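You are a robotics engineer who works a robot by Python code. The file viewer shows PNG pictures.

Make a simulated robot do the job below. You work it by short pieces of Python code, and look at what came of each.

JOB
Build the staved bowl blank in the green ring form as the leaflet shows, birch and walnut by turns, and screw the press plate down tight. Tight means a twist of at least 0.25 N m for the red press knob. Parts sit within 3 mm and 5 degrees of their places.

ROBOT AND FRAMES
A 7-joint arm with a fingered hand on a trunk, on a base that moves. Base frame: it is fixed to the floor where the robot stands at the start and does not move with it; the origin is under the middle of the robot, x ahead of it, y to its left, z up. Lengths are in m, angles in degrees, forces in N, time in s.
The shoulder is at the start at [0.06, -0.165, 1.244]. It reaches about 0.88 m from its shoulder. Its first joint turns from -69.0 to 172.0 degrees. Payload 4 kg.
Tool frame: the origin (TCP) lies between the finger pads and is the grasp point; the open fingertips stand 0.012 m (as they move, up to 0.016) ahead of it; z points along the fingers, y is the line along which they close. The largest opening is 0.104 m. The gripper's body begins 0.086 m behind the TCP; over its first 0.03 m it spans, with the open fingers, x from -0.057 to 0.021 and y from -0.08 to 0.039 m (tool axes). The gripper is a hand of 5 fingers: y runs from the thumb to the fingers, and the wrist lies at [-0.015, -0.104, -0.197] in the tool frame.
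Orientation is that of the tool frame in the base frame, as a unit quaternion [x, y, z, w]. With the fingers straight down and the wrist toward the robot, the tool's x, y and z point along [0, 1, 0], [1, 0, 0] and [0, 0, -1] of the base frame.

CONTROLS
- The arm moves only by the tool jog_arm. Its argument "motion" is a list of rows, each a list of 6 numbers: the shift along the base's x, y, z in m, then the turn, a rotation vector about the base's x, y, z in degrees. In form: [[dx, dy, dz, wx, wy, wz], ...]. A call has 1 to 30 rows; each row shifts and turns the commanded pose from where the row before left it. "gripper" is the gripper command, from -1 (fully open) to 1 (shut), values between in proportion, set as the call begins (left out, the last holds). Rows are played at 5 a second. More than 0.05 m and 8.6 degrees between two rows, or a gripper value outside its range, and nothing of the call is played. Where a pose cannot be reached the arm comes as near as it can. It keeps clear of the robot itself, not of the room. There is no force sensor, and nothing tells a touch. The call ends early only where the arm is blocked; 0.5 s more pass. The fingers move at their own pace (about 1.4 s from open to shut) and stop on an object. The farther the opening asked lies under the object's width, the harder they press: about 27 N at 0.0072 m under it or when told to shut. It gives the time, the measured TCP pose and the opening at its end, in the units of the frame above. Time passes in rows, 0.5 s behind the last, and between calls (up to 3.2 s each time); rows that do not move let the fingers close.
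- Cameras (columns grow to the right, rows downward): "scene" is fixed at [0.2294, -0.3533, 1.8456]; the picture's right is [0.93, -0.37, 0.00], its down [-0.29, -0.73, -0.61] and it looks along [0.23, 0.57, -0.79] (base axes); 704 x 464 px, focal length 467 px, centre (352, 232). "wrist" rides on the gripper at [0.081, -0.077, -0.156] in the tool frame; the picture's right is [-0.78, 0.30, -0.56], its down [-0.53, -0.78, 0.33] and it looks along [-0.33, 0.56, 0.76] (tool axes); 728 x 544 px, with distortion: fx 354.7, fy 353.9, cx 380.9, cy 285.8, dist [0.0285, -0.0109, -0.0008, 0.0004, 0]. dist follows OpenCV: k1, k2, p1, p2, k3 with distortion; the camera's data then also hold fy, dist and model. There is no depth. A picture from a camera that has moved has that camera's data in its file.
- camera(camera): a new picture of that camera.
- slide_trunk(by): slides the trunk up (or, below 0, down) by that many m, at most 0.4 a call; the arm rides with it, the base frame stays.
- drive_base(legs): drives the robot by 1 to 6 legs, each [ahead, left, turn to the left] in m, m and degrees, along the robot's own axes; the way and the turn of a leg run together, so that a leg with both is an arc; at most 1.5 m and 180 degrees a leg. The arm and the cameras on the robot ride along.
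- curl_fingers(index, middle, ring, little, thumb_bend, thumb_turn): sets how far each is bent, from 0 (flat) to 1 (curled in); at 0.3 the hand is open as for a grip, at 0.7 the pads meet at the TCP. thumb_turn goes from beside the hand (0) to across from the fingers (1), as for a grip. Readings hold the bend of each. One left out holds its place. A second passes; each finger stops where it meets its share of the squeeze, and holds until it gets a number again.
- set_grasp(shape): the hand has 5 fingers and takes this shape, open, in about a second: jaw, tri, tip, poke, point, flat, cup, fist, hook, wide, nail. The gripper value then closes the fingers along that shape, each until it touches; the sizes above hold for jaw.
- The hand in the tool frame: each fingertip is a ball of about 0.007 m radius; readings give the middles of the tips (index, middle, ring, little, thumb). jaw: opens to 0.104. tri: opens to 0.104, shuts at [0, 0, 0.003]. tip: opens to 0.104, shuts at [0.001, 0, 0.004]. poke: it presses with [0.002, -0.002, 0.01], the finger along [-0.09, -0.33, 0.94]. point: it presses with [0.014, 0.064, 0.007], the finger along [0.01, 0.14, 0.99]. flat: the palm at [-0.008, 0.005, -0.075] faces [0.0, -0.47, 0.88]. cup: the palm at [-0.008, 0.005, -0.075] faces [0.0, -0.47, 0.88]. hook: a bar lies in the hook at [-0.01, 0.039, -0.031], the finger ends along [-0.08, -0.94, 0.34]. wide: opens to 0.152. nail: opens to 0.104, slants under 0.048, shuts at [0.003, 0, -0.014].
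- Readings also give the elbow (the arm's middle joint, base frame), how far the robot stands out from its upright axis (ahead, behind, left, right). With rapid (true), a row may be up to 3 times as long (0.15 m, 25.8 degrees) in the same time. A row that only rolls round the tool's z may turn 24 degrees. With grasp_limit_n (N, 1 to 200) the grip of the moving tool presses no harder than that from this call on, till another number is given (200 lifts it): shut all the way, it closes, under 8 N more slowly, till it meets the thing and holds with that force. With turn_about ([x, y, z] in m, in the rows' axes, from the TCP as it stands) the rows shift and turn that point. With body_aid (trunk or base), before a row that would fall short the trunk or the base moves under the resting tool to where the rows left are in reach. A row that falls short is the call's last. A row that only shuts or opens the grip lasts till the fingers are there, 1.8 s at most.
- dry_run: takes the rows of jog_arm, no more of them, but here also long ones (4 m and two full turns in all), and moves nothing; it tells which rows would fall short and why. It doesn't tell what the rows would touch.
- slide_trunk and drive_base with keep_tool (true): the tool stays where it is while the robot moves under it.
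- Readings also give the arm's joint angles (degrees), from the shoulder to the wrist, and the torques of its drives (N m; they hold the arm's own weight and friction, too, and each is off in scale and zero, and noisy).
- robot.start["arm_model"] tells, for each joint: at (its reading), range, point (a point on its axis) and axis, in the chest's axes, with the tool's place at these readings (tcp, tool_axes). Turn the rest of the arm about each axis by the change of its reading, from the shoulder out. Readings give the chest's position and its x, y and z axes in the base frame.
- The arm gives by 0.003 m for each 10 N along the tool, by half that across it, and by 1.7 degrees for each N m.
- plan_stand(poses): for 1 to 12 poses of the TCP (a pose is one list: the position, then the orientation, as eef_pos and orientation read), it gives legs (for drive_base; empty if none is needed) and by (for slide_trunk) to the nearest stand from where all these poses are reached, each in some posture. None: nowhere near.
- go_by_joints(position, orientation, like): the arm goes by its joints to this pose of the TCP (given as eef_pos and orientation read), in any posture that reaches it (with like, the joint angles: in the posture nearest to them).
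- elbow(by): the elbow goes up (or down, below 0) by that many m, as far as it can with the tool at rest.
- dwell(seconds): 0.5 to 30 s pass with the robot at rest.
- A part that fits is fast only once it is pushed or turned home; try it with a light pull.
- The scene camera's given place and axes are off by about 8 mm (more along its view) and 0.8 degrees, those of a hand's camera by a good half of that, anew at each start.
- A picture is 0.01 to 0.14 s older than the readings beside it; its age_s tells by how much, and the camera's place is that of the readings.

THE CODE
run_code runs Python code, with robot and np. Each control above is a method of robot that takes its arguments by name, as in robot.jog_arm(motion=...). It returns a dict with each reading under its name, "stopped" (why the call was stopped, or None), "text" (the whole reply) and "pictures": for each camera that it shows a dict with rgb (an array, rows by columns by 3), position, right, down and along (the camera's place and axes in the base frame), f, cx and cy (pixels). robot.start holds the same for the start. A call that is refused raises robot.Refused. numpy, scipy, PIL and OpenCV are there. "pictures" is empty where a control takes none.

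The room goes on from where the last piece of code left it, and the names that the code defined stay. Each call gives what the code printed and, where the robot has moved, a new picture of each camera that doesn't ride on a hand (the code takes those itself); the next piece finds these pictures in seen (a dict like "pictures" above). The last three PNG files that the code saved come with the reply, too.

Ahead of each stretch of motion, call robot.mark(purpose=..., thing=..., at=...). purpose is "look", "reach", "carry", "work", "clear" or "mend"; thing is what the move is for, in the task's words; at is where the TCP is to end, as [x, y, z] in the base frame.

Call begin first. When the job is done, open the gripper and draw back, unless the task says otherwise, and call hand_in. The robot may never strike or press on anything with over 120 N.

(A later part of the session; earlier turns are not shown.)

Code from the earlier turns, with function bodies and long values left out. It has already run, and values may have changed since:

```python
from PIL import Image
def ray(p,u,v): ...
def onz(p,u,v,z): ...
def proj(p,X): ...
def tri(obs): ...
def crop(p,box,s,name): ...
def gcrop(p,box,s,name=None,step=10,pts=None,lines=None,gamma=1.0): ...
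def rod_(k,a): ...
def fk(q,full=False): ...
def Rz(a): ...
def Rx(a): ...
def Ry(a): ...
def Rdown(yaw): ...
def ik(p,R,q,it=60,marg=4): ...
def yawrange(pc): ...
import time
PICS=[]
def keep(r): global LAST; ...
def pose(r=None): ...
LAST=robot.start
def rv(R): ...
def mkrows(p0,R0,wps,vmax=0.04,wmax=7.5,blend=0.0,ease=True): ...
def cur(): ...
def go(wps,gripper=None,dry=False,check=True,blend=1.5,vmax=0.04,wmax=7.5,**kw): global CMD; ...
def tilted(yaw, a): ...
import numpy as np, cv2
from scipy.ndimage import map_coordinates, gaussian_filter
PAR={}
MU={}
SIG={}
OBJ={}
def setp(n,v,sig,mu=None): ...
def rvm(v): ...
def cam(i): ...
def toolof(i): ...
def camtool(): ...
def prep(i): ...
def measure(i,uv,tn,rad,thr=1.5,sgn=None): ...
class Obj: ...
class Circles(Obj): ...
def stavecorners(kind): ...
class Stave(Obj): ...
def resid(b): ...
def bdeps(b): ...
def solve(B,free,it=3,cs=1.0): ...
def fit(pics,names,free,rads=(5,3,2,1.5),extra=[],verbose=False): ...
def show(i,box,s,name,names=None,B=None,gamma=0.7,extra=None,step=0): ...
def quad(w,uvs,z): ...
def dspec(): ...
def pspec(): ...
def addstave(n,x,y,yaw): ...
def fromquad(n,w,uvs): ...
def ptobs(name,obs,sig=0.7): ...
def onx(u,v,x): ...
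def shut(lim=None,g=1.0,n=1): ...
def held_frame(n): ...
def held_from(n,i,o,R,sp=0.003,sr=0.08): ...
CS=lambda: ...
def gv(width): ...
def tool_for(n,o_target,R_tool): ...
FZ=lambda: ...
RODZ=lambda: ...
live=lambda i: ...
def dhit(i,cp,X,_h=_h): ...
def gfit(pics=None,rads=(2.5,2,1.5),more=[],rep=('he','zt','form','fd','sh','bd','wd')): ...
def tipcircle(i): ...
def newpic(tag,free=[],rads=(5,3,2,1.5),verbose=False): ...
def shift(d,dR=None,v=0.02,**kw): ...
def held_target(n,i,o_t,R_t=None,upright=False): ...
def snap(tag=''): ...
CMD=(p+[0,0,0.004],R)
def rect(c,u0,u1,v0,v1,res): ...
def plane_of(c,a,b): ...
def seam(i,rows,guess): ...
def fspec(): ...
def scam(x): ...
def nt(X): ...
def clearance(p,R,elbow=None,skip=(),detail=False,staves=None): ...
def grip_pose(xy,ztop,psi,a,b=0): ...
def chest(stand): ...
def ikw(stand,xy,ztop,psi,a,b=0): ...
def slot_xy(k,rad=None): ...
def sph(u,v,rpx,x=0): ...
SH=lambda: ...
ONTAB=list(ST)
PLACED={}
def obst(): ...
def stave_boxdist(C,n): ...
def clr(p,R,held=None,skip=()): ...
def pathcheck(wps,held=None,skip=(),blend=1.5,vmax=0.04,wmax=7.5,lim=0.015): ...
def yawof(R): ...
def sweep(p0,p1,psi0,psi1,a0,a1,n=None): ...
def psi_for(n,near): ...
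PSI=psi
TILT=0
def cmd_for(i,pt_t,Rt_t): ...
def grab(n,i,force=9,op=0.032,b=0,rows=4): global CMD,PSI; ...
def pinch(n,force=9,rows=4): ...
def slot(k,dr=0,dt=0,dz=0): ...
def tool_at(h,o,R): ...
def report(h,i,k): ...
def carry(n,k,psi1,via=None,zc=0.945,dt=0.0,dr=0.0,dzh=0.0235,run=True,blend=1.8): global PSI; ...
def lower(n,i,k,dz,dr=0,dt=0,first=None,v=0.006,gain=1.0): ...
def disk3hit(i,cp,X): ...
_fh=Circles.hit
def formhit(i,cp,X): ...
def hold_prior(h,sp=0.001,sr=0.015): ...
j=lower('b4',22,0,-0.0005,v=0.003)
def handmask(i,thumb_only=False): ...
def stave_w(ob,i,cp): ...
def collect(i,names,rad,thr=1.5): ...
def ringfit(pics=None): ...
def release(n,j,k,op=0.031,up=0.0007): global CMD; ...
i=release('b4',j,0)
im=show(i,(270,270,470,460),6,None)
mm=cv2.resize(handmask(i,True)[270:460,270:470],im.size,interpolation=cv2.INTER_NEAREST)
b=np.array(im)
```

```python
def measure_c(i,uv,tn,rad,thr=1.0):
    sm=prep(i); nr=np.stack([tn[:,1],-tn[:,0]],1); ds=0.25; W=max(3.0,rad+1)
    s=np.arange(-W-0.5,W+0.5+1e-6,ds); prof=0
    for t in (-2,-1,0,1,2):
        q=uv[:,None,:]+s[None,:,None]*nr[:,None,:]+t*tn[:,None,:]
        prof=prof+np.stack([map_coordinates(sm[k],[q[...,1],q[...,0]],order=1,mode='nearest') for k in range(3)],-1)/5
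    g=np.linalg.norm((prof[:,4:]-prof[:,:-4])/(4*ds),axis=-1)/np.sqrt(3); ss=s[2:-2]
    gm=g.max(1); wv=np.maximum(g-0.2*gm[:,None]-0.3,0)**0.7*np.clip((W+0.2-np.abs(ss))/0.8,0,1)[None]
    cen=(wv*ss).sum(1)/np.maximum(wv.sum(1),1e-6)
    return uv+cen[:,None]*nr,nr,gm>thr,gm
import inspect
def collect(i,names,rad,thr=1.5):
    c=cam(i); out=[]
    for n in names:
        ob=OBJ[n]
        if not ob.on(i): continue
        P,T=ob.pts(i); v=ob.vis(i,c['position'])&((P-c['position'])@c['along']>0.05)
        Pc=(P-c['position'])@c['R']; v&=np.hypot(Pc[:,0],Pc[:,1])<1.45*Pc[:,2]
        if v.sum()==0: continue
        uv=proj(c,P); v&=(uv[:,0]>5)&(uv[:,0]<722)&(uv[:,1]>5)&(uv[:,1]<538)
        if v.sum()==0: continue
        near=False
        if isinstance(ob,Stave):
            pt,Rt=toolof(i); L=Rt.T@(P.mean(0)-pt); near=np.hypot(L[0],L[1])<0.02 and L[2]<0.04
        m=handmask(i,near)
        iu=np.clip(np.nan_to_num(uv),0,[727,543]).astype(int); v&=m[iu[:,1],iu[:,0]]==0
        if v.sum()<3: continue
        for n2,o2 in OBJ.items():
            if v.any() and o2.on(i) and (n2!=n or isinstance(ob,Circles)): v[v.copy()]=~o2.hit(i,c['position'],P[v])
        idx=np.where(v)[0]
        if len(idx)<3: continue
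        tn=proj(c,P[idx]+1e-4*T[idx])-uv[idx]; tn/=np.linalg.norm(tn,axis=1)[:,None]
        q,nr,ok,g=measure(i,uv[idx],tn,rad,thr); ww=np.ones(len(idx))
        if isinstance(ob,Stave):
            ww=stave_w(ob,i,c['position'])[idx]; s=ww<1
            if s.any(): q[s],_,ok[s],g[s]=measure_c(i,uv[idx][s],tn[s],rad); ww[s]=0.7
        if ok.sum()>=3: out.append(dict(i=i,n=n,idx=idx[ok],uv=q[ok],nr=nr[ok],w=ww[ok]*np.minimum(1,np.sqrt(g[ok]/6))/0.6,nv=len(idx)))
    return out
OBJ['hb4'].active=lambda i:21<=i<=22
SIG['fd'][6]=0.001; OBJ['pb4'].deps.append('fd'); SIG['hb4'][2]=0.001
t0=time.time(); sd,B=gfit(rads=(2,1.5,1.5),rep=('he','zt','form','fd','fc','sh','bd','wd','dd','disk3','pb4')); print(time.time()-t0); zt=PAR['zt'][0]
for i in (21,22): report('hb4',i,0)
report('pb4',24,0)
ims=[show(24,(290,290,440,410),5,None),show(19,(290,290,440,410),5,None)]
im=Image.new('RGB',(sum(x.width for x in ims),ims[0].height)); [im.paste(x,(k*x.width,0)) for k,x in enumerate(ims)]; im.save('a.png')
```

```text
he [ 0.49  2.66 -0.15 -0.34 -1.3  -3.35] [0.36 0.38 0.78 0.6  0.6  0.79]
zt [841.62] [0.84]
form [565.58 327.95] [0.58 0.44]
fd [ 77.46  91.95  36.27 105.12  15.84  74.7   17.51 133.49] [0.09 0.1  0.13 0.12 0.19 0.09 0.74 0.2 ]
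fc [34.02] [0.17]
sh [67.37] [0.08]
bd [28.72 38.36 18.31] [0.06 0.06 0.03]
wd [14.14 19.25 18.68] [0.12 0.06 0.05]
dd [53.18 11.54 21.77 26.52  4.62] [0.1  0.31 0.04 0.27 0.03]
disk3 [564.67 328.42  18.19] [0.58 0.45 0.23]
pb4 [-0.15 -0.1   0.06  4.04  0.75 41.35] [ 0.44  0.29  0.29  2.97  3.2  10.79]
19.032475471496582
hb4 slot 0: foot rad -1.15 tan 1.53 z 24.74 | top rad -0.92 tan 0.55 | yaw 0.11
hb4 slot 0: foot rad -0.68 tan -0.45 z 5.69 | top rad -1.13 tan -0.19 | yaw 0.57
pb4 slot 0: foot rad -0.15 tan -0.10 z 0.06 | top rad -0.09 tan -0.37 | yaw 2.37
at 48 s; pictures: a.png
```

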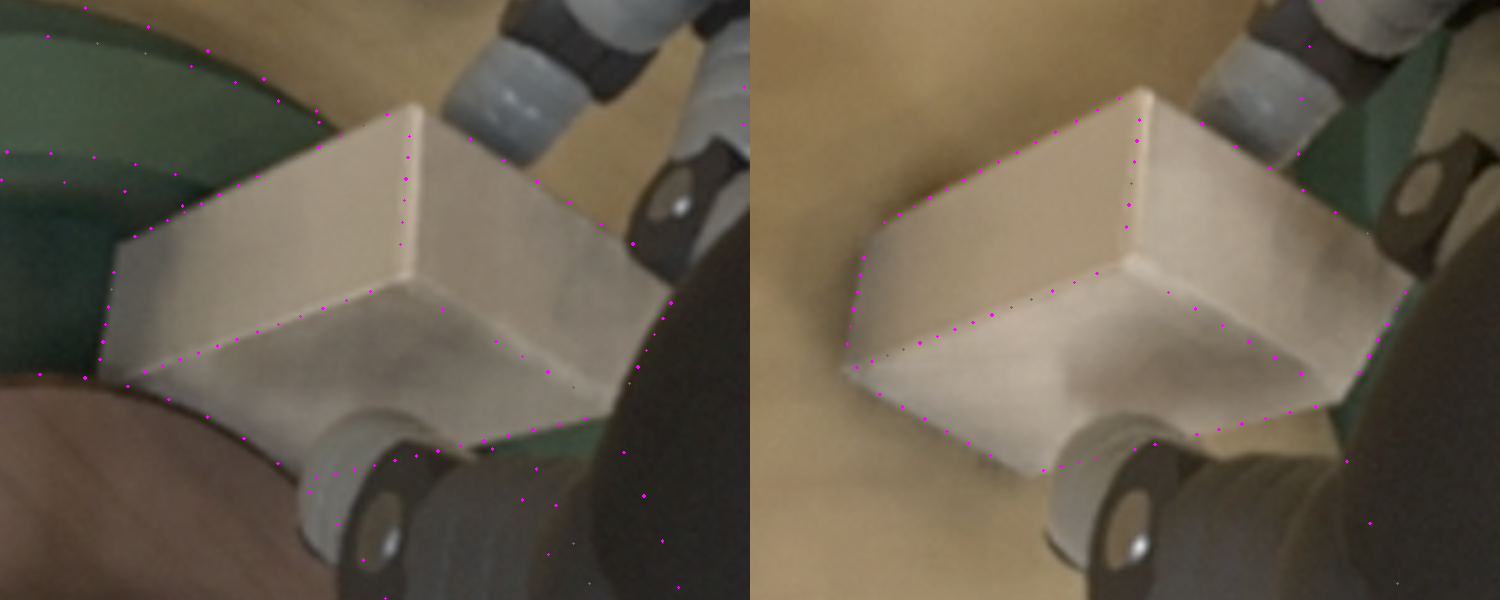

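```python
PAR['fd'][6]=MU['fd'][6]=0.0178; SIG['fd'][6]=0.0004
def sidegap(o,R,kind,other,sgn,z=0.005):
    """gap (mean, inner, outer) from a stave at (o,R) to placed stave 'other'; sgn=-1: other lies clockwise"""
    K=stavecorners(kind); pts=np.c_[K[[0,1]] if sgn<0 else K[[3,2]],[z,z]]@R.T+o
    N,Q=OBJ[other].faces(len(PICS)-1); f=2 if sgn<0 else 0
    g=(pts-Q[f])@N[f]; return g.mean(),g[0],g[1]
def dt_touch(k,kind,sgn=-1,dr=0.0):
    other=PLACED[(k+sgn)%16]; dt=0
    for _ in range(3): dt+=sgn*sidegap(*slot(k,dr,dt),kind,other,sgn)[0]
    return dt
print('dt for touch',dt_touch(1,'w'))
def reach(n,psi1,a1,via=None,zc=0.985,run=True,hov=0.035,blend=1.8,b=0,op=None,rise=None):
    global PSI,TILT
    psi1=psi_for(n,psi1); g,Rg=grip_pose(PAR[n][:2],zt+SH(),psi1,a1,b); p,R=cur()
    pts=[np.r_[p[:2],rise or zc]]+[np.r_[v[:2],v[2] if len(v)>2 else zc] for v in (via or [])]+[np.r_[g[:2],min(zc,g[2]+0.07)]]
    L=np.r_[0,np.cumsum([np.linalg.norm(pts[j+1]-pts[j]) for j in range(len(pts)-1)])]; L/=L[-1]
    wps=[(p+[0,0,0.025],R,0.02),(pts[0],R,0.035)]
    for j in range(len(pts)-1):
        wps+=sweep(pts[j],pts[j+1],PSI+(psi1-PSI)*L[j],PSI+(psi1-PSI)*L[j+1],TILT+(a1-TILT)*L[j],TILT+(a1-TILT)*L[j+1])
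    wps[-1]=(wps[-1][0],Rg); wps+=[(g+[0,0,hov],Rg,0.025)]
    ok,c=pathcheck(wps+[(g,Rg)],skip=[n],blend=blend)
    if not run or not ok: return None
    robot.mark(purpose='reach',thing=('birch' if n[0]=='b' else 'walnut')+' stave',at=g.tolist())
    r=go(wps,check=False,blend=blend,gripper=None if op is None else gv(op)); PSI=psi1;TILT=a1
    old=PAR[n].copy(); i,sd,B=newpic('hover '+n,[])
    MU[n]=PAR[n].copy(); sd,B=fit([i],[n],[n],rads=(5,3,2,1.5),verbose=True); print(n,'moved',((PAR[n]-old)*[1e3,1e3,57.3]).round(1))
    return i
i=reach('w4',-84,0,via=[(0.575,0.40)])
show(i,(100,100,620,544),2.6,'a.png')
```

```text
dt for touch 5.025816703910181e-05
path 20 rows; reach True  {'rod': (np.float64(7.4), 0), 'pb4': (np.float64(4.6), 0)}
rows 19 at [0.4225 0.4436 0.9337] err mm [-0.5  3.3 -0.9] deg [-0.12  0.11 -0.09] w 0.0318 q [83.4, 16.2, -103.2, 108.0, -93.1, 114.1, 12.8]
pic 25 hover w4 [0.4225 0.4436 0.9337]
25 w4 74 / 75 med 0.20 | 
w4 moved [0.1 0.1 0.8]
at 53 s; pictures: scene, a.png
```

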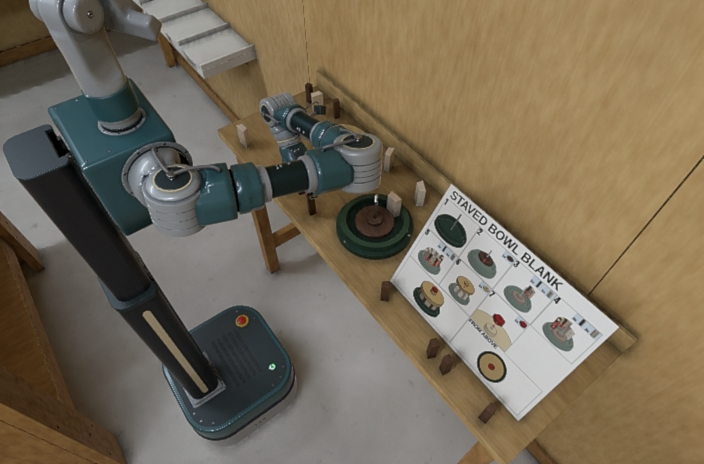

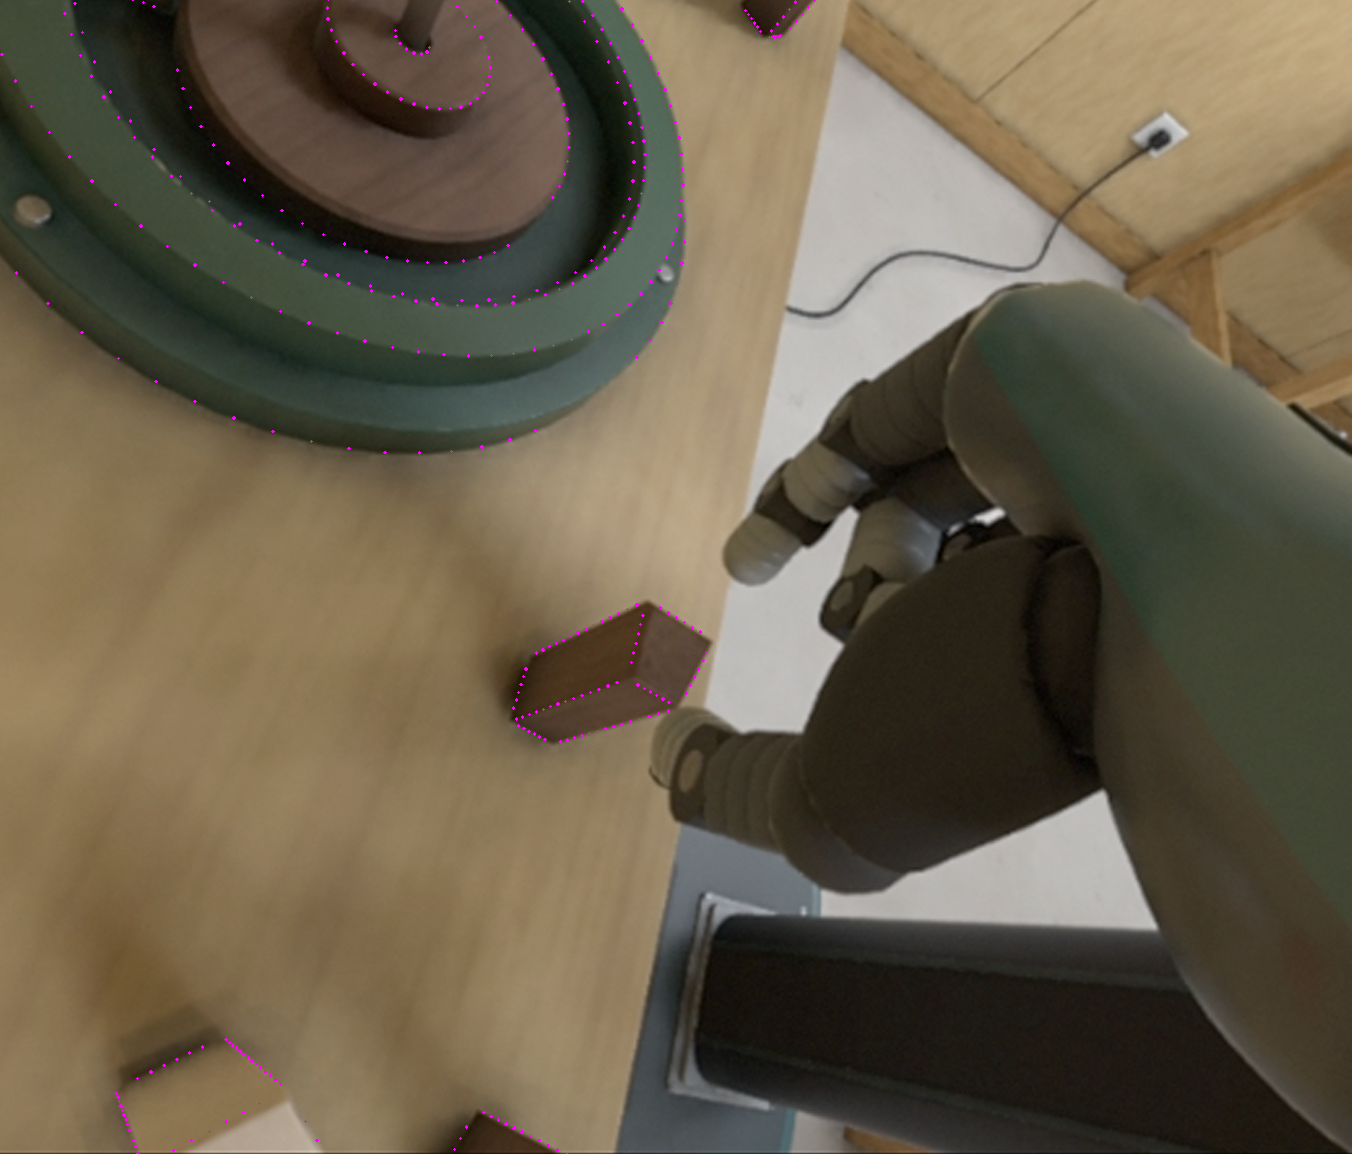

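```python
def pinch(n,force=9,rows=4):
    r=shut(force,n=rows)
    k=len(PICS); OBJ[n].active=(lambda i,k=k:i<k)
    if n in ONTAB: ONTAB.remove(n)
    w=snap('pinch '+n); cam(k); SIG['c%d'%k][:3]=0.0013
    sd,B=fit([k],live(k),['c%d'%k])
    h='h'+n; o,R=OBJ[n].frame(k); held_from(h,k,o,R,0.002,0.04); SIG[h][2]=0.00025
    OBJ[h]=Stave(n[0],held_frame(h),[h]); OBJ[h].active=(lambda i,k=k:i>=k)
    sd,B=fit([k],[h],[h],rads=(4,3,2,1.5),verbose=True)
    o2,R2=OBJ[h].frame(k); print('moved mm',((o2-o)*1e3).round(2),'deg',rv(R2@R.T).round(2)); hold_prior(h,0.002,0.03)
    assert 0.012<r['gripper_width']<0.020
    return k
j=grab('w4',i)
k=pinch('w4')
i=carry('w4',1,37.5,via=[(0.54,0.42)],dt=0.003,dr=-0.0005)
show(i,(200,200,520,500),4,'a.png')
```

```text
rows 5 at [0.4242 0.4401 0.8989] err mm [ 0.3  1.2 -0.5] deg [-0.16  0.1  -0.16] w 0.0333 q [87.2, 13.5, -113.6, 105.9, -92.2, 103.8, 11.9]
pic 26 at w4 [0.4242 0.4401 0.8989]
grip error mm (tool) [-0.6 -0.7  0.8] [-0.0008, 0.0231, 0.0041] [0.0008, -0.0245, 0.003]
t 56.2 w 0.0124 tips [0.0002, 0.0138, 0.004] [0.0002, -0.0151, 0.0027] bend [0.64, 0.99, 1.0, 1.0, 0.64, 1.0]
pic 27 pinch w4 [0.4244 0.4398 0.8986]
27 hw4 58 / 60 med 0.18 | 
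moved mm [-0.07  0.35 -0.06] deg [ 1.88 -0.09  0.49]
path 25 rows; reach True  {'rod': (np.float64(10.8), 24), 'pb4': (np.float64(10.6), 24), 'h-pb4': (np.float64(2.6), 24), 'h-ring': (np.float64(4.9), 24)}
rows 25 at [0.6129 0.3711 0.9408] err mm [-1.3  1.2 -0.5] deg [ 0.14 -0.07 -0.02] w 0.0129 q [99.8, 54.0, -122.0, 109.6, -128.0, 36.7, -124.1]
pic 28 over slot 1 [0.6129 0.3711 0.9408]
28 form 133 / 138 med 0.15 | 28 plate 69 / 69 med 0.15 | 28 b7 21 / 21 med 0.33 | 28 b5 78 / 78 med 0.12 | 28 disk3 62 / 65 med 0.21 | 28 b8 15 / 15 med 0.21 | 28 pb4 19 / 19 med 0.38 | 28 hw4 62 / 62 med 0.28 | 
hw4 slot 1: foot rad -0.41 tan 4.38 z 23.36 | top rad 0.03 tan 3.79 | yaw 0.27
in hand change [ 0.4 -0.2  0.   7.4  6.9 -5.4]
at 62 s; pictures: scene, a.png
```

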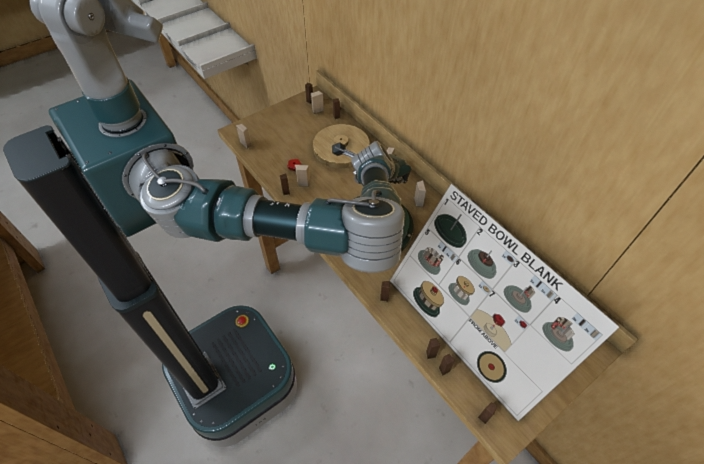

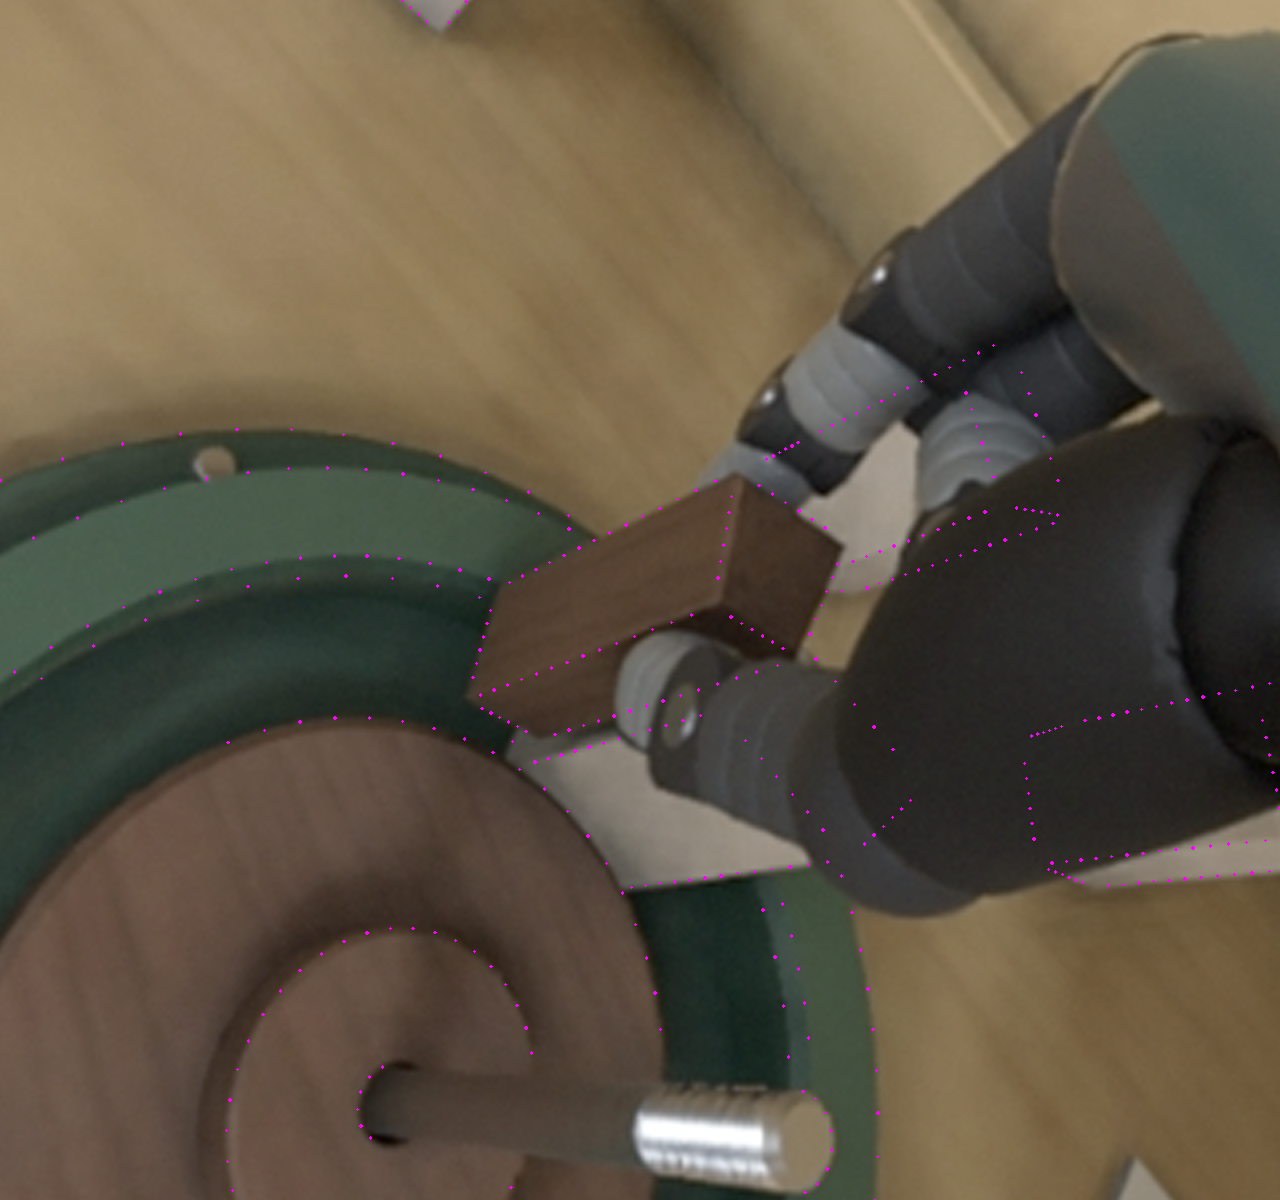

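```python
def lean(R,k,dtop):   # lean about the radial axis so the top moves dtop counterclockwise
    return R@Rx(-np.degrees(dtop/SH()))
def seat(n,j,k,sgn=-1,push=0.0004,dr=0.0002,dz=-0.0004,dt=None):
    h='h'+n
    if dt is None: dt=dt_touch(k,n[0],sgn,dr)+sgn*push
    o,R=slot(k,dr,dt,0.0012); R=lean(R@Rz(np.degrees(dt/0.063)),k,-sgn*0.0006)
    p1,R1=held_target(h,j,o,R); p2,R2=held_target(h,j,o+[0,0,dz-0.0012],R)
    t0=LAST['joint torques'][0]
    r=go([(p1,R1,0.0015),(p2,R2,0.0015)],check=False,blend=1.0)
    hold_prior(h,0.001,0.015)
    m,sd,B=newpic('seated %d'%k,[h]); report(h,m,k); o,R=OBJ[h].frame(m)
    print('aim dt %.2f'%(dt*1e3),'in hand change',((PAR[h]-MU[h])*1e3).round(1),'dtq %.1f'%(r['joint torques'][0]-t0),'gaps foot/top',[(np.array(sidegap(o,R,n[0],PLACED[(k+s)%16],s,z))*1e3).round(2) for s in (-1,1) if (k+s)%16 in PLACED for z in (0.005,0.06)])
    return m
hold_prior('hw4')
j=lower('w4',i,1,0.0025,dt=0.0012,dr=-0.0001,first=(0.021,0.0025))
m=seat('w4',j,1)
show(m,(270,270,470,460),6,'a.png')
```

```text
rows 6 at [0.6154 0.3682 0.919 ] err mm [-0.4  0.5 -1.5] deg [-0.05 -0.18  0.24] w 0.0129 q [96.2, 53.7, -121.4, 108.4, -133.0, 35.8, -121.7]
pic 29 in slot 1 [0.6154 0.3682 0.919 ]
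hw4 slot 1: foot rad -0.23 tan 0.78 z 1.94 | top rad 0.26 tan 0.03 | yaw 0.26
in hand change [ 0.1  0.2 -0.   7.5 12.8  0.6] tq [15.32, -1.47, 7.94, 0.49, -0.41, -0.17, -0.06]
rows 3 at [0.6154 0.3697 0.9175] err mm [-0.4  2.  -0.6] deg [-0.1   0.19  0.14] w 0.0129 q [95.4, 53.4, -120.8, 108.8, -135.4, 37.5, -119.7]
pic 30 seated 1 [0.6154 0.3697 0.9175]
hw4 slot 1: foot rad 0.13 tan 0.42 z 0.09 | top rad 0.24 tan 0.40 | yaw -0.62
aim dt -0.37 in hand change [ 0.4 -0.1 -0.  -3.   8.8  3.7] dtq 0.5 gaps foot/top [array([ 0.37,  0.87, -0.13]), array([0.59, 1.08, 0.09])]
at 65 s; pictures: scene, a.png
```

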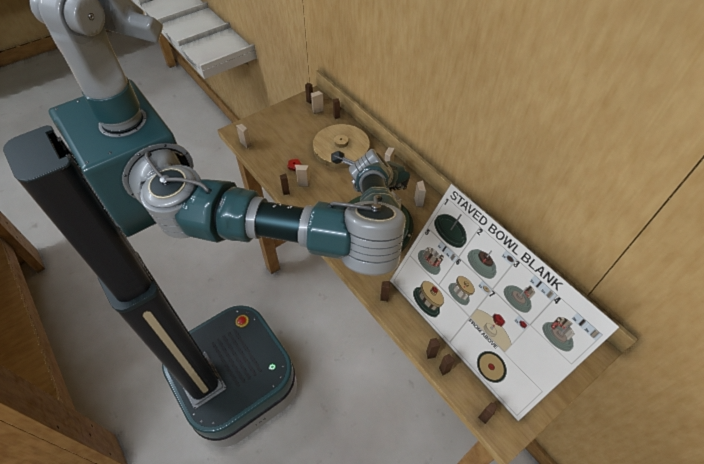

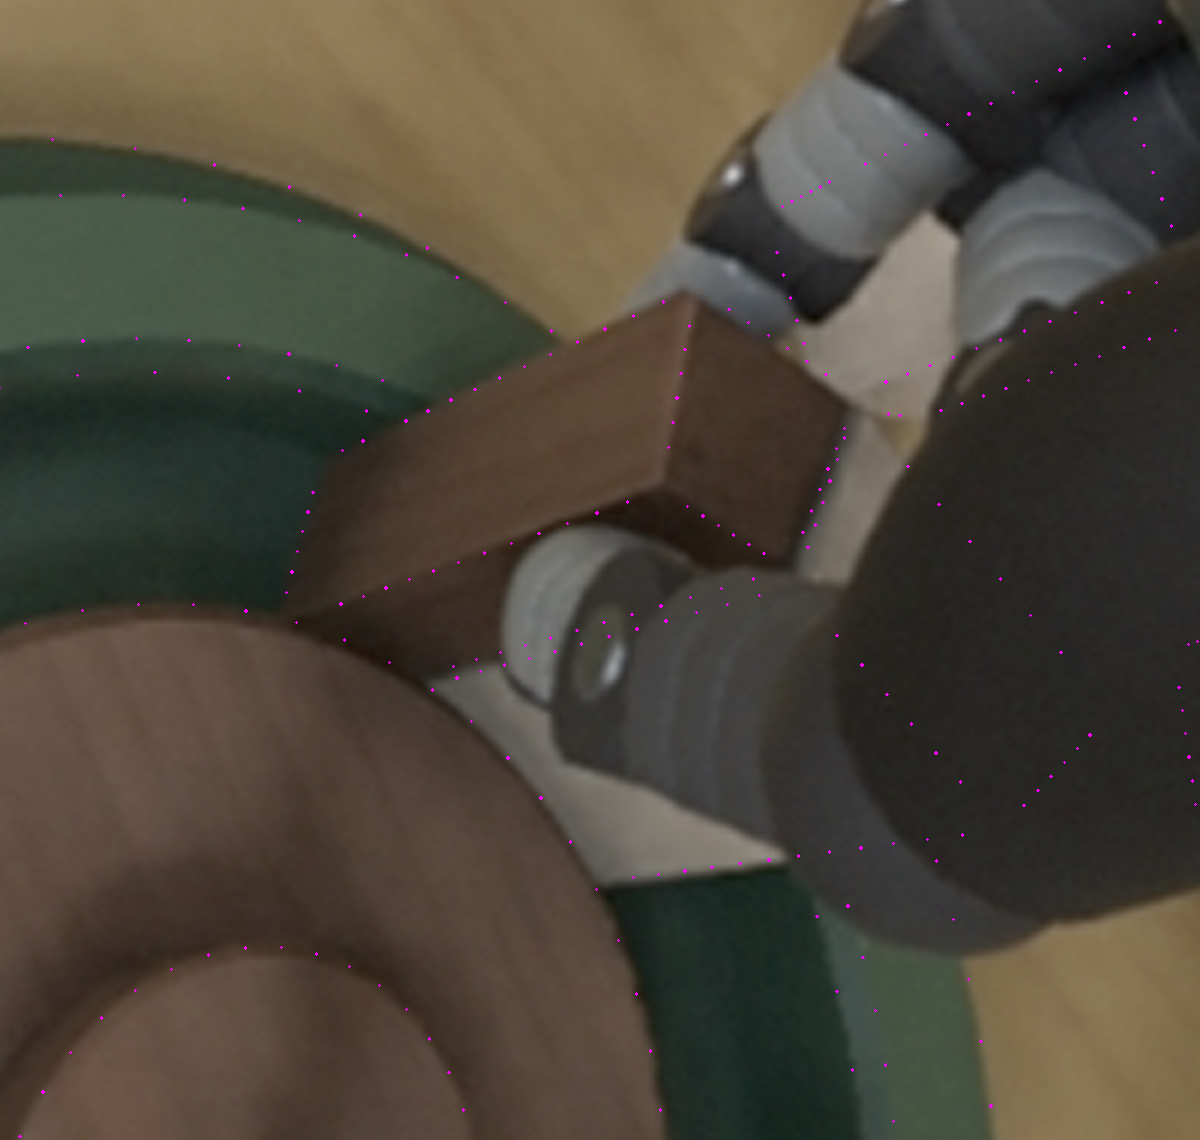

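```python
def nudge(n,k,dt=0,dr=0,dz=0):
    h='h'+n; t0=LAST['joint torques'][0]; r=shift(slot(k)[1]@[dr,dt,dz],v=0.002,blend=1.0)
    hold_prior(h,0.001,0.015); m,sd,B=newpic('nudged %d'%k,[h]); report(h,m,k); o,R=OBJ[h].frame(m)
    print('in hand change',((PAR[h]-MU[h])*1e3).round(1),'dtq %.1f'%(r['joint torques'][0]-t0),'gaps foot/top',[(np.array(sidegap(o,R,n[0],PLACED[(k+s)%16],s,z))*1e3).round(2) for s in (-1,1) if (k+s)%16 in PLACED for z in (0.005,0.06)])
    return m
m=nudge('w4',1,dt=-0.0006,dz=-0.0006)
i=release('w4',m,1)
ims=[show(m,(300,290,450,440),5,None,names=[]),show(i,(300,290,450,440),5,None,names=[])]
def side(ims,name):
    im=Image.new('RGB',(sum(x.width for x in ims),max(x.height for x in ims))); x0=0
    for x in ims: im.paste(x,(x0,0)); x0+=x.width
    im.save(name)
side(ims,'a.png')
```

```text
rows 2 at [0.6159 0.3696 0.918 ] err mm [-0.3  2.3  0.5] deg [-0.2  -0.01  0.14] w 0.0129 q [95.5, 53.4, -120.8, 108.8, -135.2, 37.4, -119.9]
pic 31 nudged 1 [0.6159 0.3696 0.918 ]
hw4 slot 1: foot rad 0.47 tan 0.45 z 0.62 | top rad 0.36 tan 0.08 | yaw -0.73
in hand change [ 0.3 -0.  -0.  -2.6  5.4  2.4] dtq -0.0 gaps foot/top [array([ 0.41,  0.92, -0.11]), array([ 0.32,  0.84, -0.19])]
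pic 32 let go 1 [0.6159 0.3694 0.9179]
pb4 slot 0: foot rad 0.28 tan -0.35 z 0.09 | top rad 0.36 tan -0.45 | yaw 1.85
pw4 slot 1: foot rad -0.12 tan 0.47 z 0.07 | top rad -0.11 tan 0.29 | yaw -0.95
w 0.0291
at 67 s; pictures: scene, a.png
```

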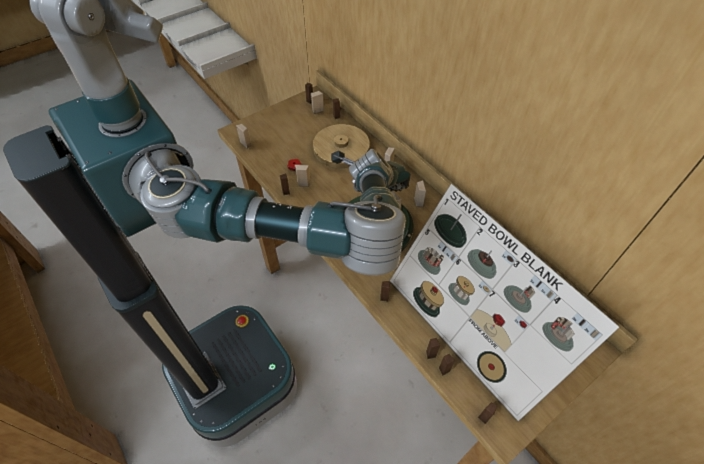

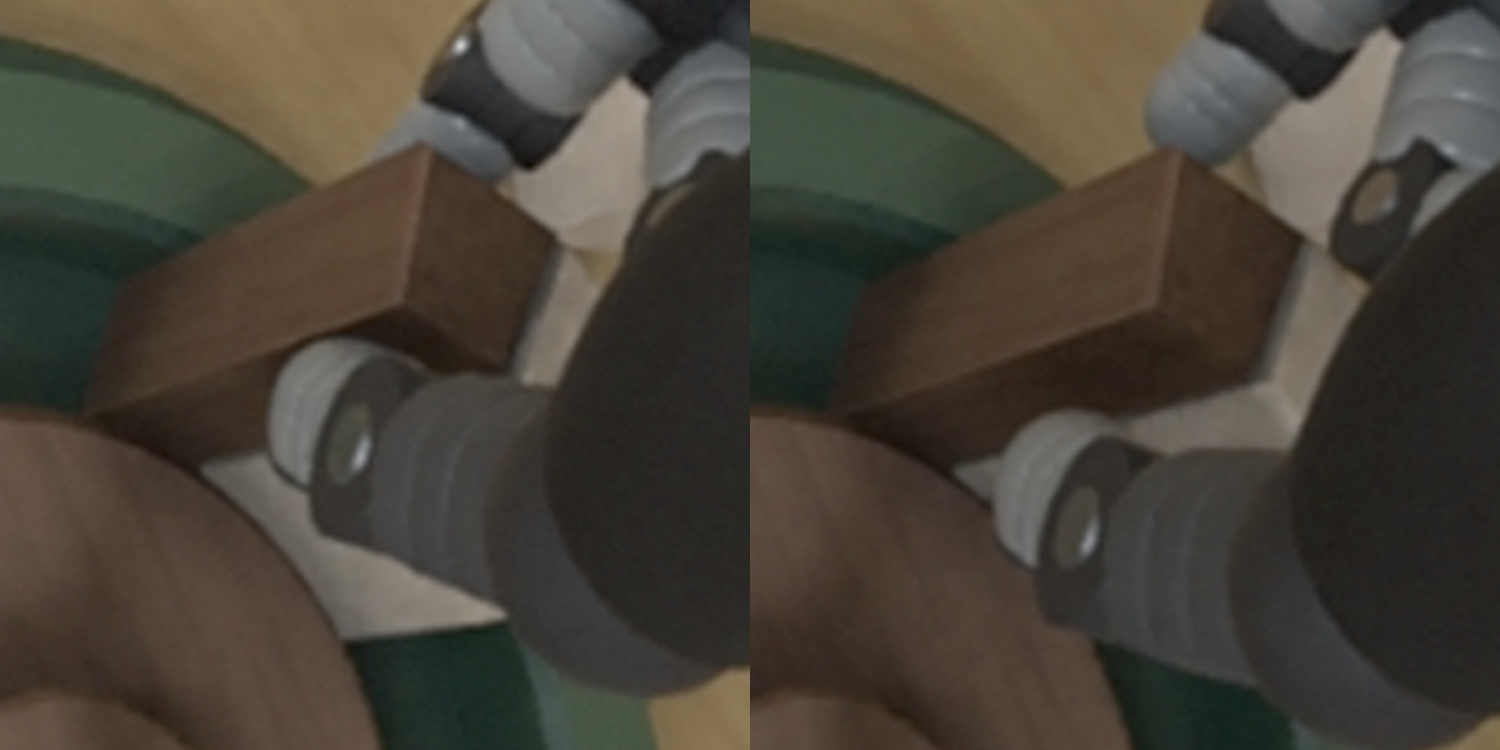

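```python
i=reach('b3',-114,6,via=[(0.56,0.46)])
if i is not None:
    j=grab('b3',i); k=pinch('b3')
    show(k,(250,230,480,460),5,'a.png')
```

```text
path 27 rows; reach True  {'rod': (np.float64(7.1), 0), 'pb4': (np.float64(3.9), 0), 'pw4': (np.float64(4.9), 0)}
rows 26 at [0.4354 0.5542 0.9353] err mm [-0.1  1.7  0.8] deg [0.05 0.36 0.18] w 0.0291 q [83.6, -2.6, -102.2, 76.6, -79.7, 111.9, 32.2]
pic 33 hover b3 [0.4354 0.5542 0.9353]
33 b3 42 / 46 med 0.18 | 
b3 moved [-0.1 -0.1  0. ]
rows 5 at [0.437  0.5511 0.8984] err mm [0.7 0.6 0. ] deg [-0.28  0.26  0.18] w 0.0291 q [77.9, -2.6, -101.4, 74.3, -86.2, 111.8, 31.1]
pic 34 at b3 [0.437  0.5511 0.8984]
grip error mm (tool) [-1.6 -0.1 -0.3] [-0.0002, 0.0237, 0.0049] [-0.0003, -0.0244, 0.0029]
t 76.3 w 0.0122 tips [0.0006, 0.0123, 0.0033] [0.0002, -0.0158, 0.0032] bend [0.65, 0.99, 1.0, 1.0, 0.63, 1.0]
pic 35 pinch b3 [0.4367 0.5512 0.8985]
35 hb3 52 / 54 med 0.39 | 
moved mm [-0.83 -0.97 -0.05] deg [-1.29  0.49 -0.68]
at 76 s; pictures: scene, a.png
```

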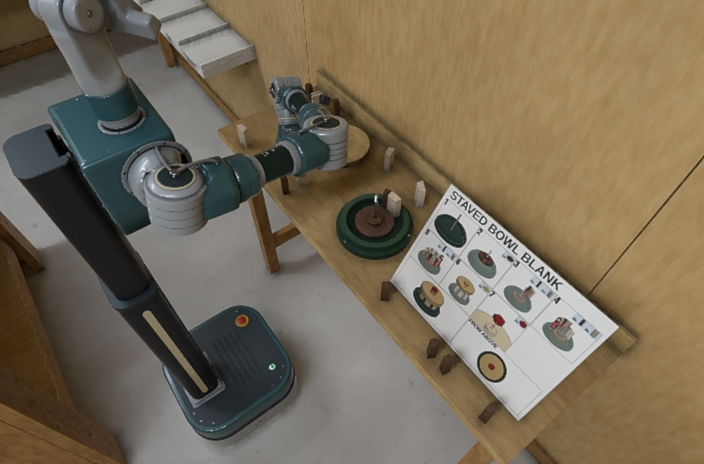

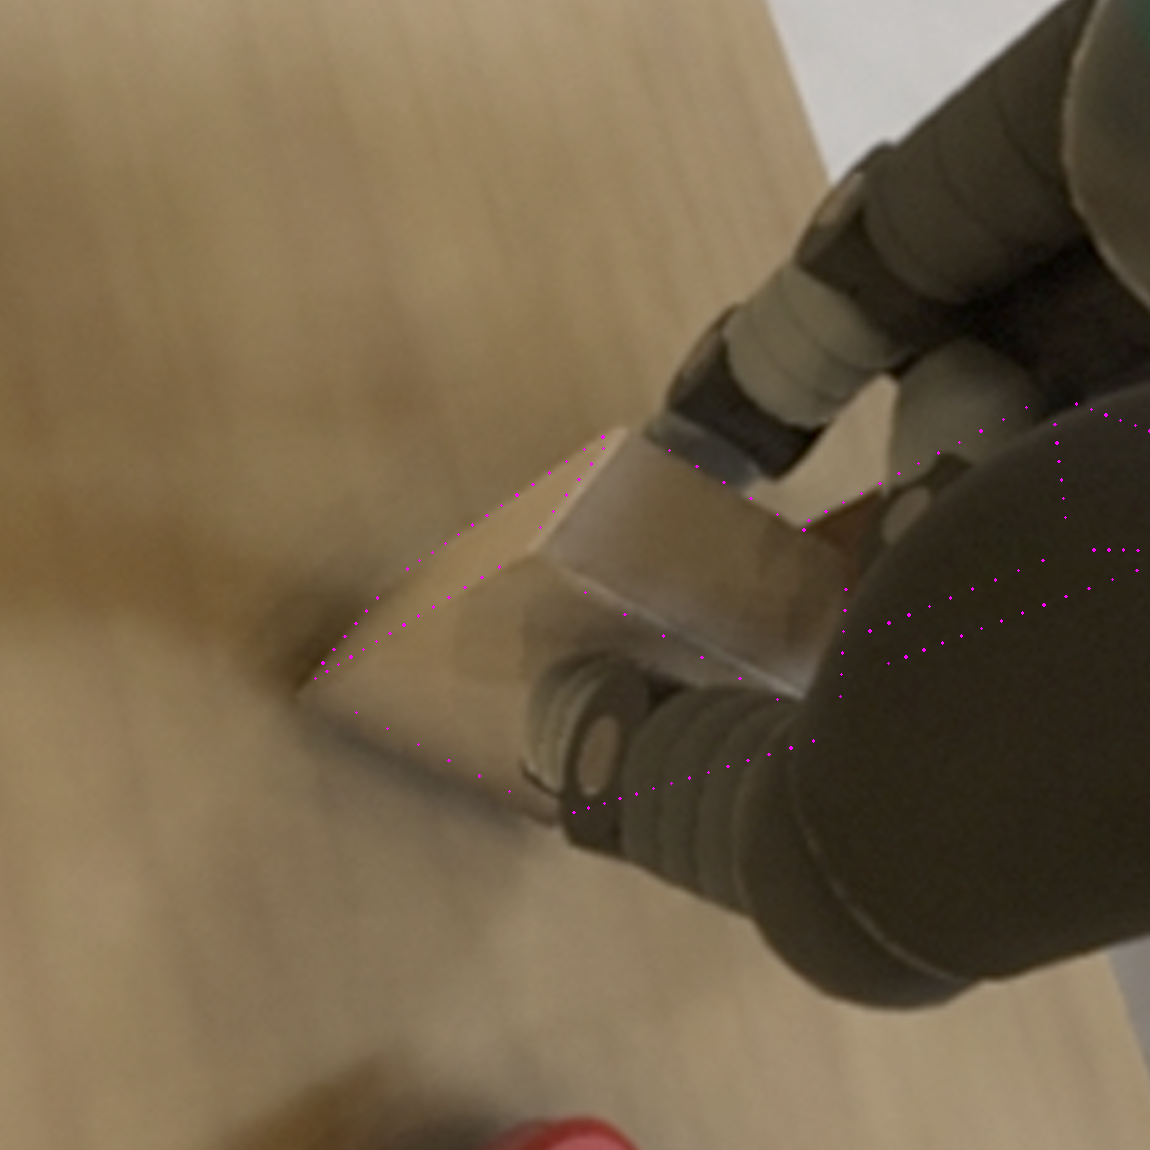

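```python
i=carry('b3',2,-120,dt=0.0035,dr=-0.0002)
if i is not None: show(i,(200,200,520,500),4,'a.png')
```

```text
path 14 rows; reach True  {'rod': (np.float64(10.0), 13), 'h-pw4': (np.float64(2.8), 13), 'h-ring': (np.float64(4.9), 13)}
rows 14 at [0.5961 0.3825 0.9408] err mm [ 2.3  0.2 -0. ] deg [-0.18  0.54  0.03] w 0.0122 q [97.8, 17.1, -123.1, 74.4, -74.9, 99.5, 7.3]
pic 36 over slot 2 [0.5961 0.3825 0.9408]
36 form 164 / 174 med 0.20 | 36 w3 14 / 14 med 0.34 | 36 b6 76 / 78 med 0.39 | 36 b7 71 / 71 med 0.37 | 36 w6 14 / 24 med 0.60 | 36 w5 78 / 78 med 0.54 | 36 disk3 44 / 44 med 0.66 | 36 b8 14 / 14 med 0.25 | 36 pb4 29 / 29 med 0.40 | 36 pw4 43 / 46 med 0.36 | 36 hb3 45 / 47 med 0.20 | 
hb3 slot 2: foot rad 2.05 tan 3.44 z 23.79 | top rad 0.46 tan 1.76 | yaw 0.08
in hand change [ -0.6  -2.2   0.   32.6 -21.8   4. ]
at 79 s; pictures: scene, a.png
```

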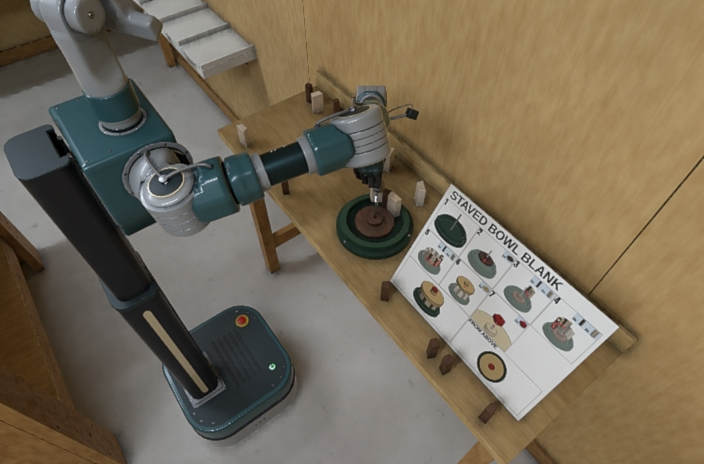

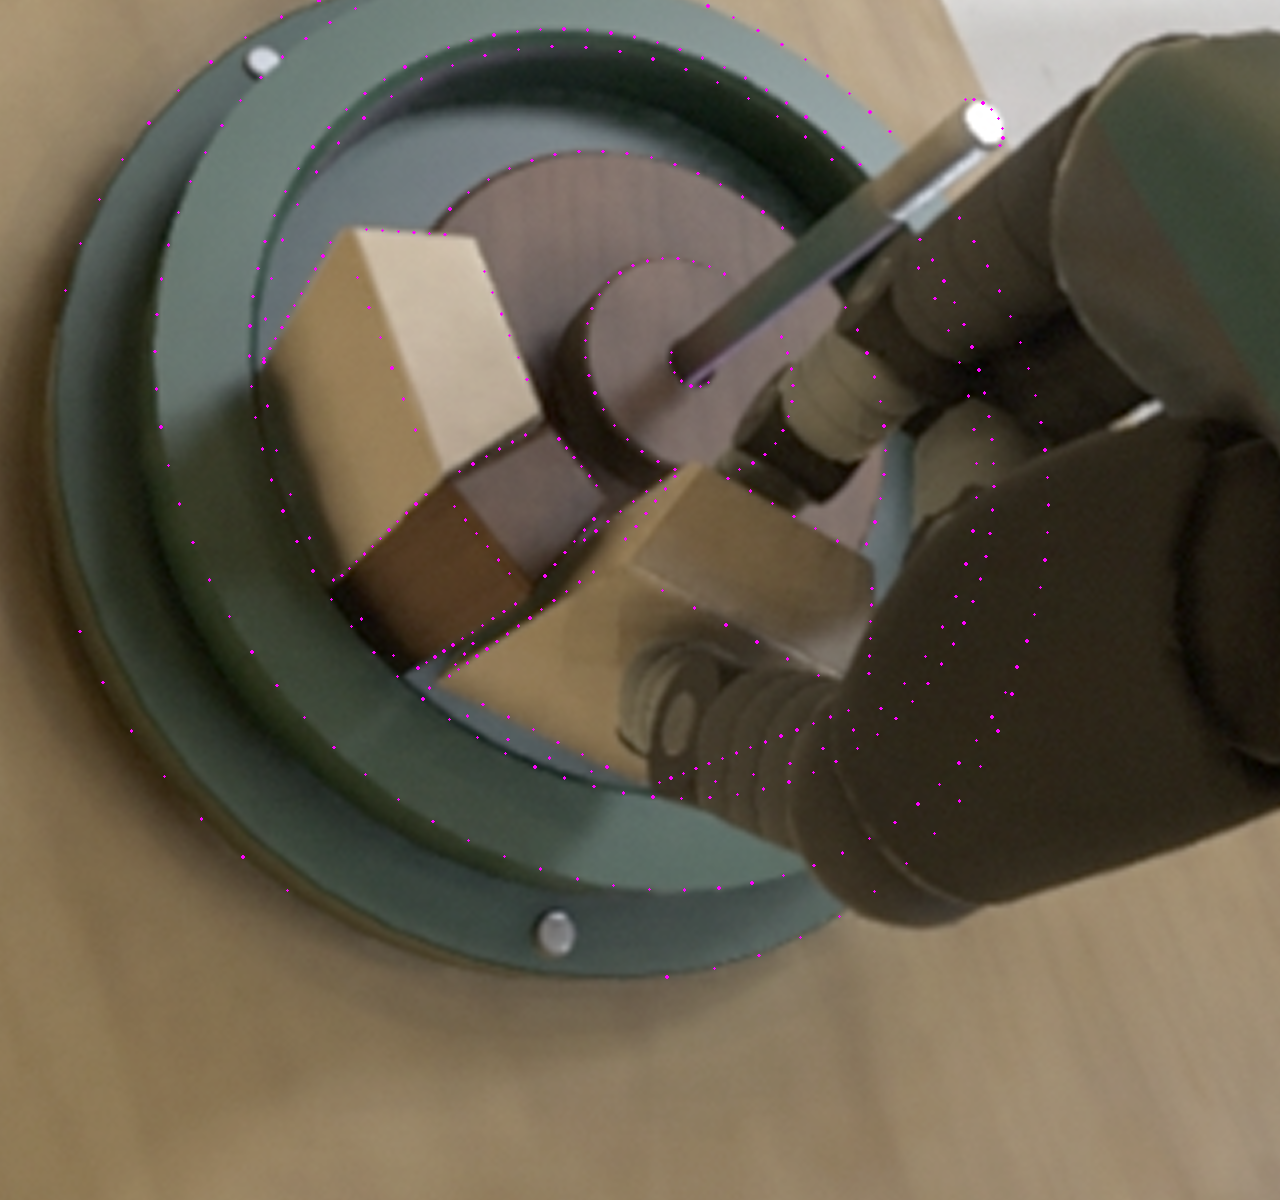

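```python
OBJ['hw4'].active=lambda i:28<=i<=28
OBJ['hb3'].active=lambda i:i>=36
for q in ('pb4','pw4'): MU[q]=PAR[q].copy(); MU[q][2:5]=0; SIG[q][:]=[0.001,0.001,0.0002,0.002,0.002,0.03]
OBJ['pw4'].deps.append('fd'); OBJ['pb4'].active=lambda i:i>=31
sd,B=gfit([0,1,2,3,4,5,11,12,17,18,19,21,25,26,28,32,33,36],rads=(2,1.5,1.5),rep=('he','zt','form','fd','fc','sh','bd','wd','dd','disk3')); zt=PAR['zt'][0]
ringfit(); report('hb3',36,2); print(np.array(sidegap(*OBJ['pw4'].frame(36),'w','pb4',-1))*1e3)
for i in range(14,37):
    if i not in (17,18,19,21,25,26,28,32,33,36): fit([i],live(i),['c%d'%i],rads=(2,1.5))
    pt,Rt=toolof(i); print(i,PICS[i]['tag'],((pt-PICS[i]['cmd'][0])*1e3).round(1),rv(Rt@PICS[i]['cmd'][1].T).round(2),(PAR['c%d'%i][:3]*1e3).round(1))
show(36,(250,240,440,410),6.5,'a.png')
```

```text
he [ 0.54  2.34 -1.32  0.23 -1.71 -3.82] [0.31 0.33 0.57 0.73 0.66 0.96]
zt [842.33] [0.67]
form [564.91 328.35] [0.38 0.37]
fd [ 77.37  91.88  36.46 105.1   15.85  75.36  18.16 133.62] [0.09 0.11 0.09 0.13 0.18 0.09 0.21 0.21]
fc [33.45] [0.1]
sh [67.49] [0.1]
bd [28.7  38.43 18.26] [0.07 0.07 0.04]
wd [14.02 19.24 18.62] [0.09 0.06 0.05]
dd [53.02 12.55 21.72 27.25  4.59] [0.09 0.22 0.04 0.17 0.04]
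disk3 [563.93 328.82  17.79] [0.39 0.37 0.17]
pb4 slot 0: foot rad -0.02 tan -0.36 z 0.10 | top rad -0.01 tan -0.40 | yaw 1.51
pw4 slot 1: foot rad -0.33 tan 0.53 z -0.01 | top rad -0.30 tan 0.48 | yaw -0.70
hb3 slot 2: foot rad 1.66 tan 3.89 z 22.73 | top rad -0.28 tan 2.04 | yaw 0.27
[0.7914196 1.2185044 0.3643348]
14 on rod [-1.5  0.2  0.6] [ 0.03  0.17 -0.16] [0.3 0.7 0.5]
15 down rod [-1.3  1.   0.6] [-0.16  0.21 -0.19] [-0.1  0.1 -0.8]
16 disk down [-1.4  0.7  3.2] [ 0.06  0.01 -0.14] [-0.  -0.4 -0.5]
17 disk let go [-1.7 -0.1  0.1] [ 0.01  0.12 -0.16] [-0.5  0.6 -0.4]
18 hover b4 [-0.4 -0.2  0.3] [-0.1   0.15  0.21] [-1.   0.4  0.8]
19 at b4 [-1.6  0.4  0.7] [-0.14  0.35  0.08] [-0.8 -0.1 -0.2]
20 pinch b4 [-1.5  0.4  1. ] [-0.1   0.32  0.08] [-0.9 -0.1 -0.2]
21 over slot 0 [-0.6  0.5  0.7] [-0.05  0.2   0.04] [ 1.5 -0.5 -0.4]
22 in slot 0 [-0.7 -0.3  0.9] [ 0.05  0.15 -0.15] [-0.3 -1.4 -0.8]
23 in slot 0 [-0.7  0.   1.8] [ 0.25  0.09 -0.23] [-0.5 -0.8 -1.1]
24 let go 0 [-1.   0.9  0.3] [ 0.22  0.17 -0.22] [-0.4 -0.6 -0.7]
25 hover w4 [-2.1  1.3 -0.1] [-0.16  0.01  0.  ] [0.7 0.3 0.3]
26 at w4 [-1.3  0.7  0.8] [-0.24  0.06 -0.15] [ 0.4  0.3 -0.4]
27 pinch w4 [-1.1  0.3  0.3] [-0.24  0.06 -0.19] [ 0.4  0.3 -0.6]
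28 over slot 1 [-0.3  0.8 -0.3] [ 0.13  0.07 -0.04] [ 0.1 -0.1 -0.7]
29 in slot 1 [-0.3  0.3 -0.9] [0.06 0.   0.24] [-0.4 -1.6  0.2]
30 seated 1 [-0.3  0.8 -0.4] [-0.1   0.25  0.15] [ 0.4 -0.5 -0. ]
31 nudged 1 [-0.2  1.2  0.7] [-0.09  0.21  0.17] [ 0.2 -0.4 -0.1]
32 let go 1 [-0.2  1.   0. ] [-0.09  0.22  0.16] [ 0.3 -0.6 -0.1]
33 hover b3 [-2.3  2.1  0.9] [-0.09  0.31  0.12] [ 0.5 -0.2 -0.2]
34 at b3 [-0.8  1.4  0.6] [-0.45  0.12  0.17] [0.4 1.2 0.1]
35 pinch b3 [-1.1  1.6  0.8] [-0.38  0.16  0.25] [0.4 1.1 0.3]
36 over slot 2 [-0.4  0.4  0.3] [-0.24  0.43  0.1 ] [-0.2 -1.3  1.1]
at 79 s; pictures: a.png
```

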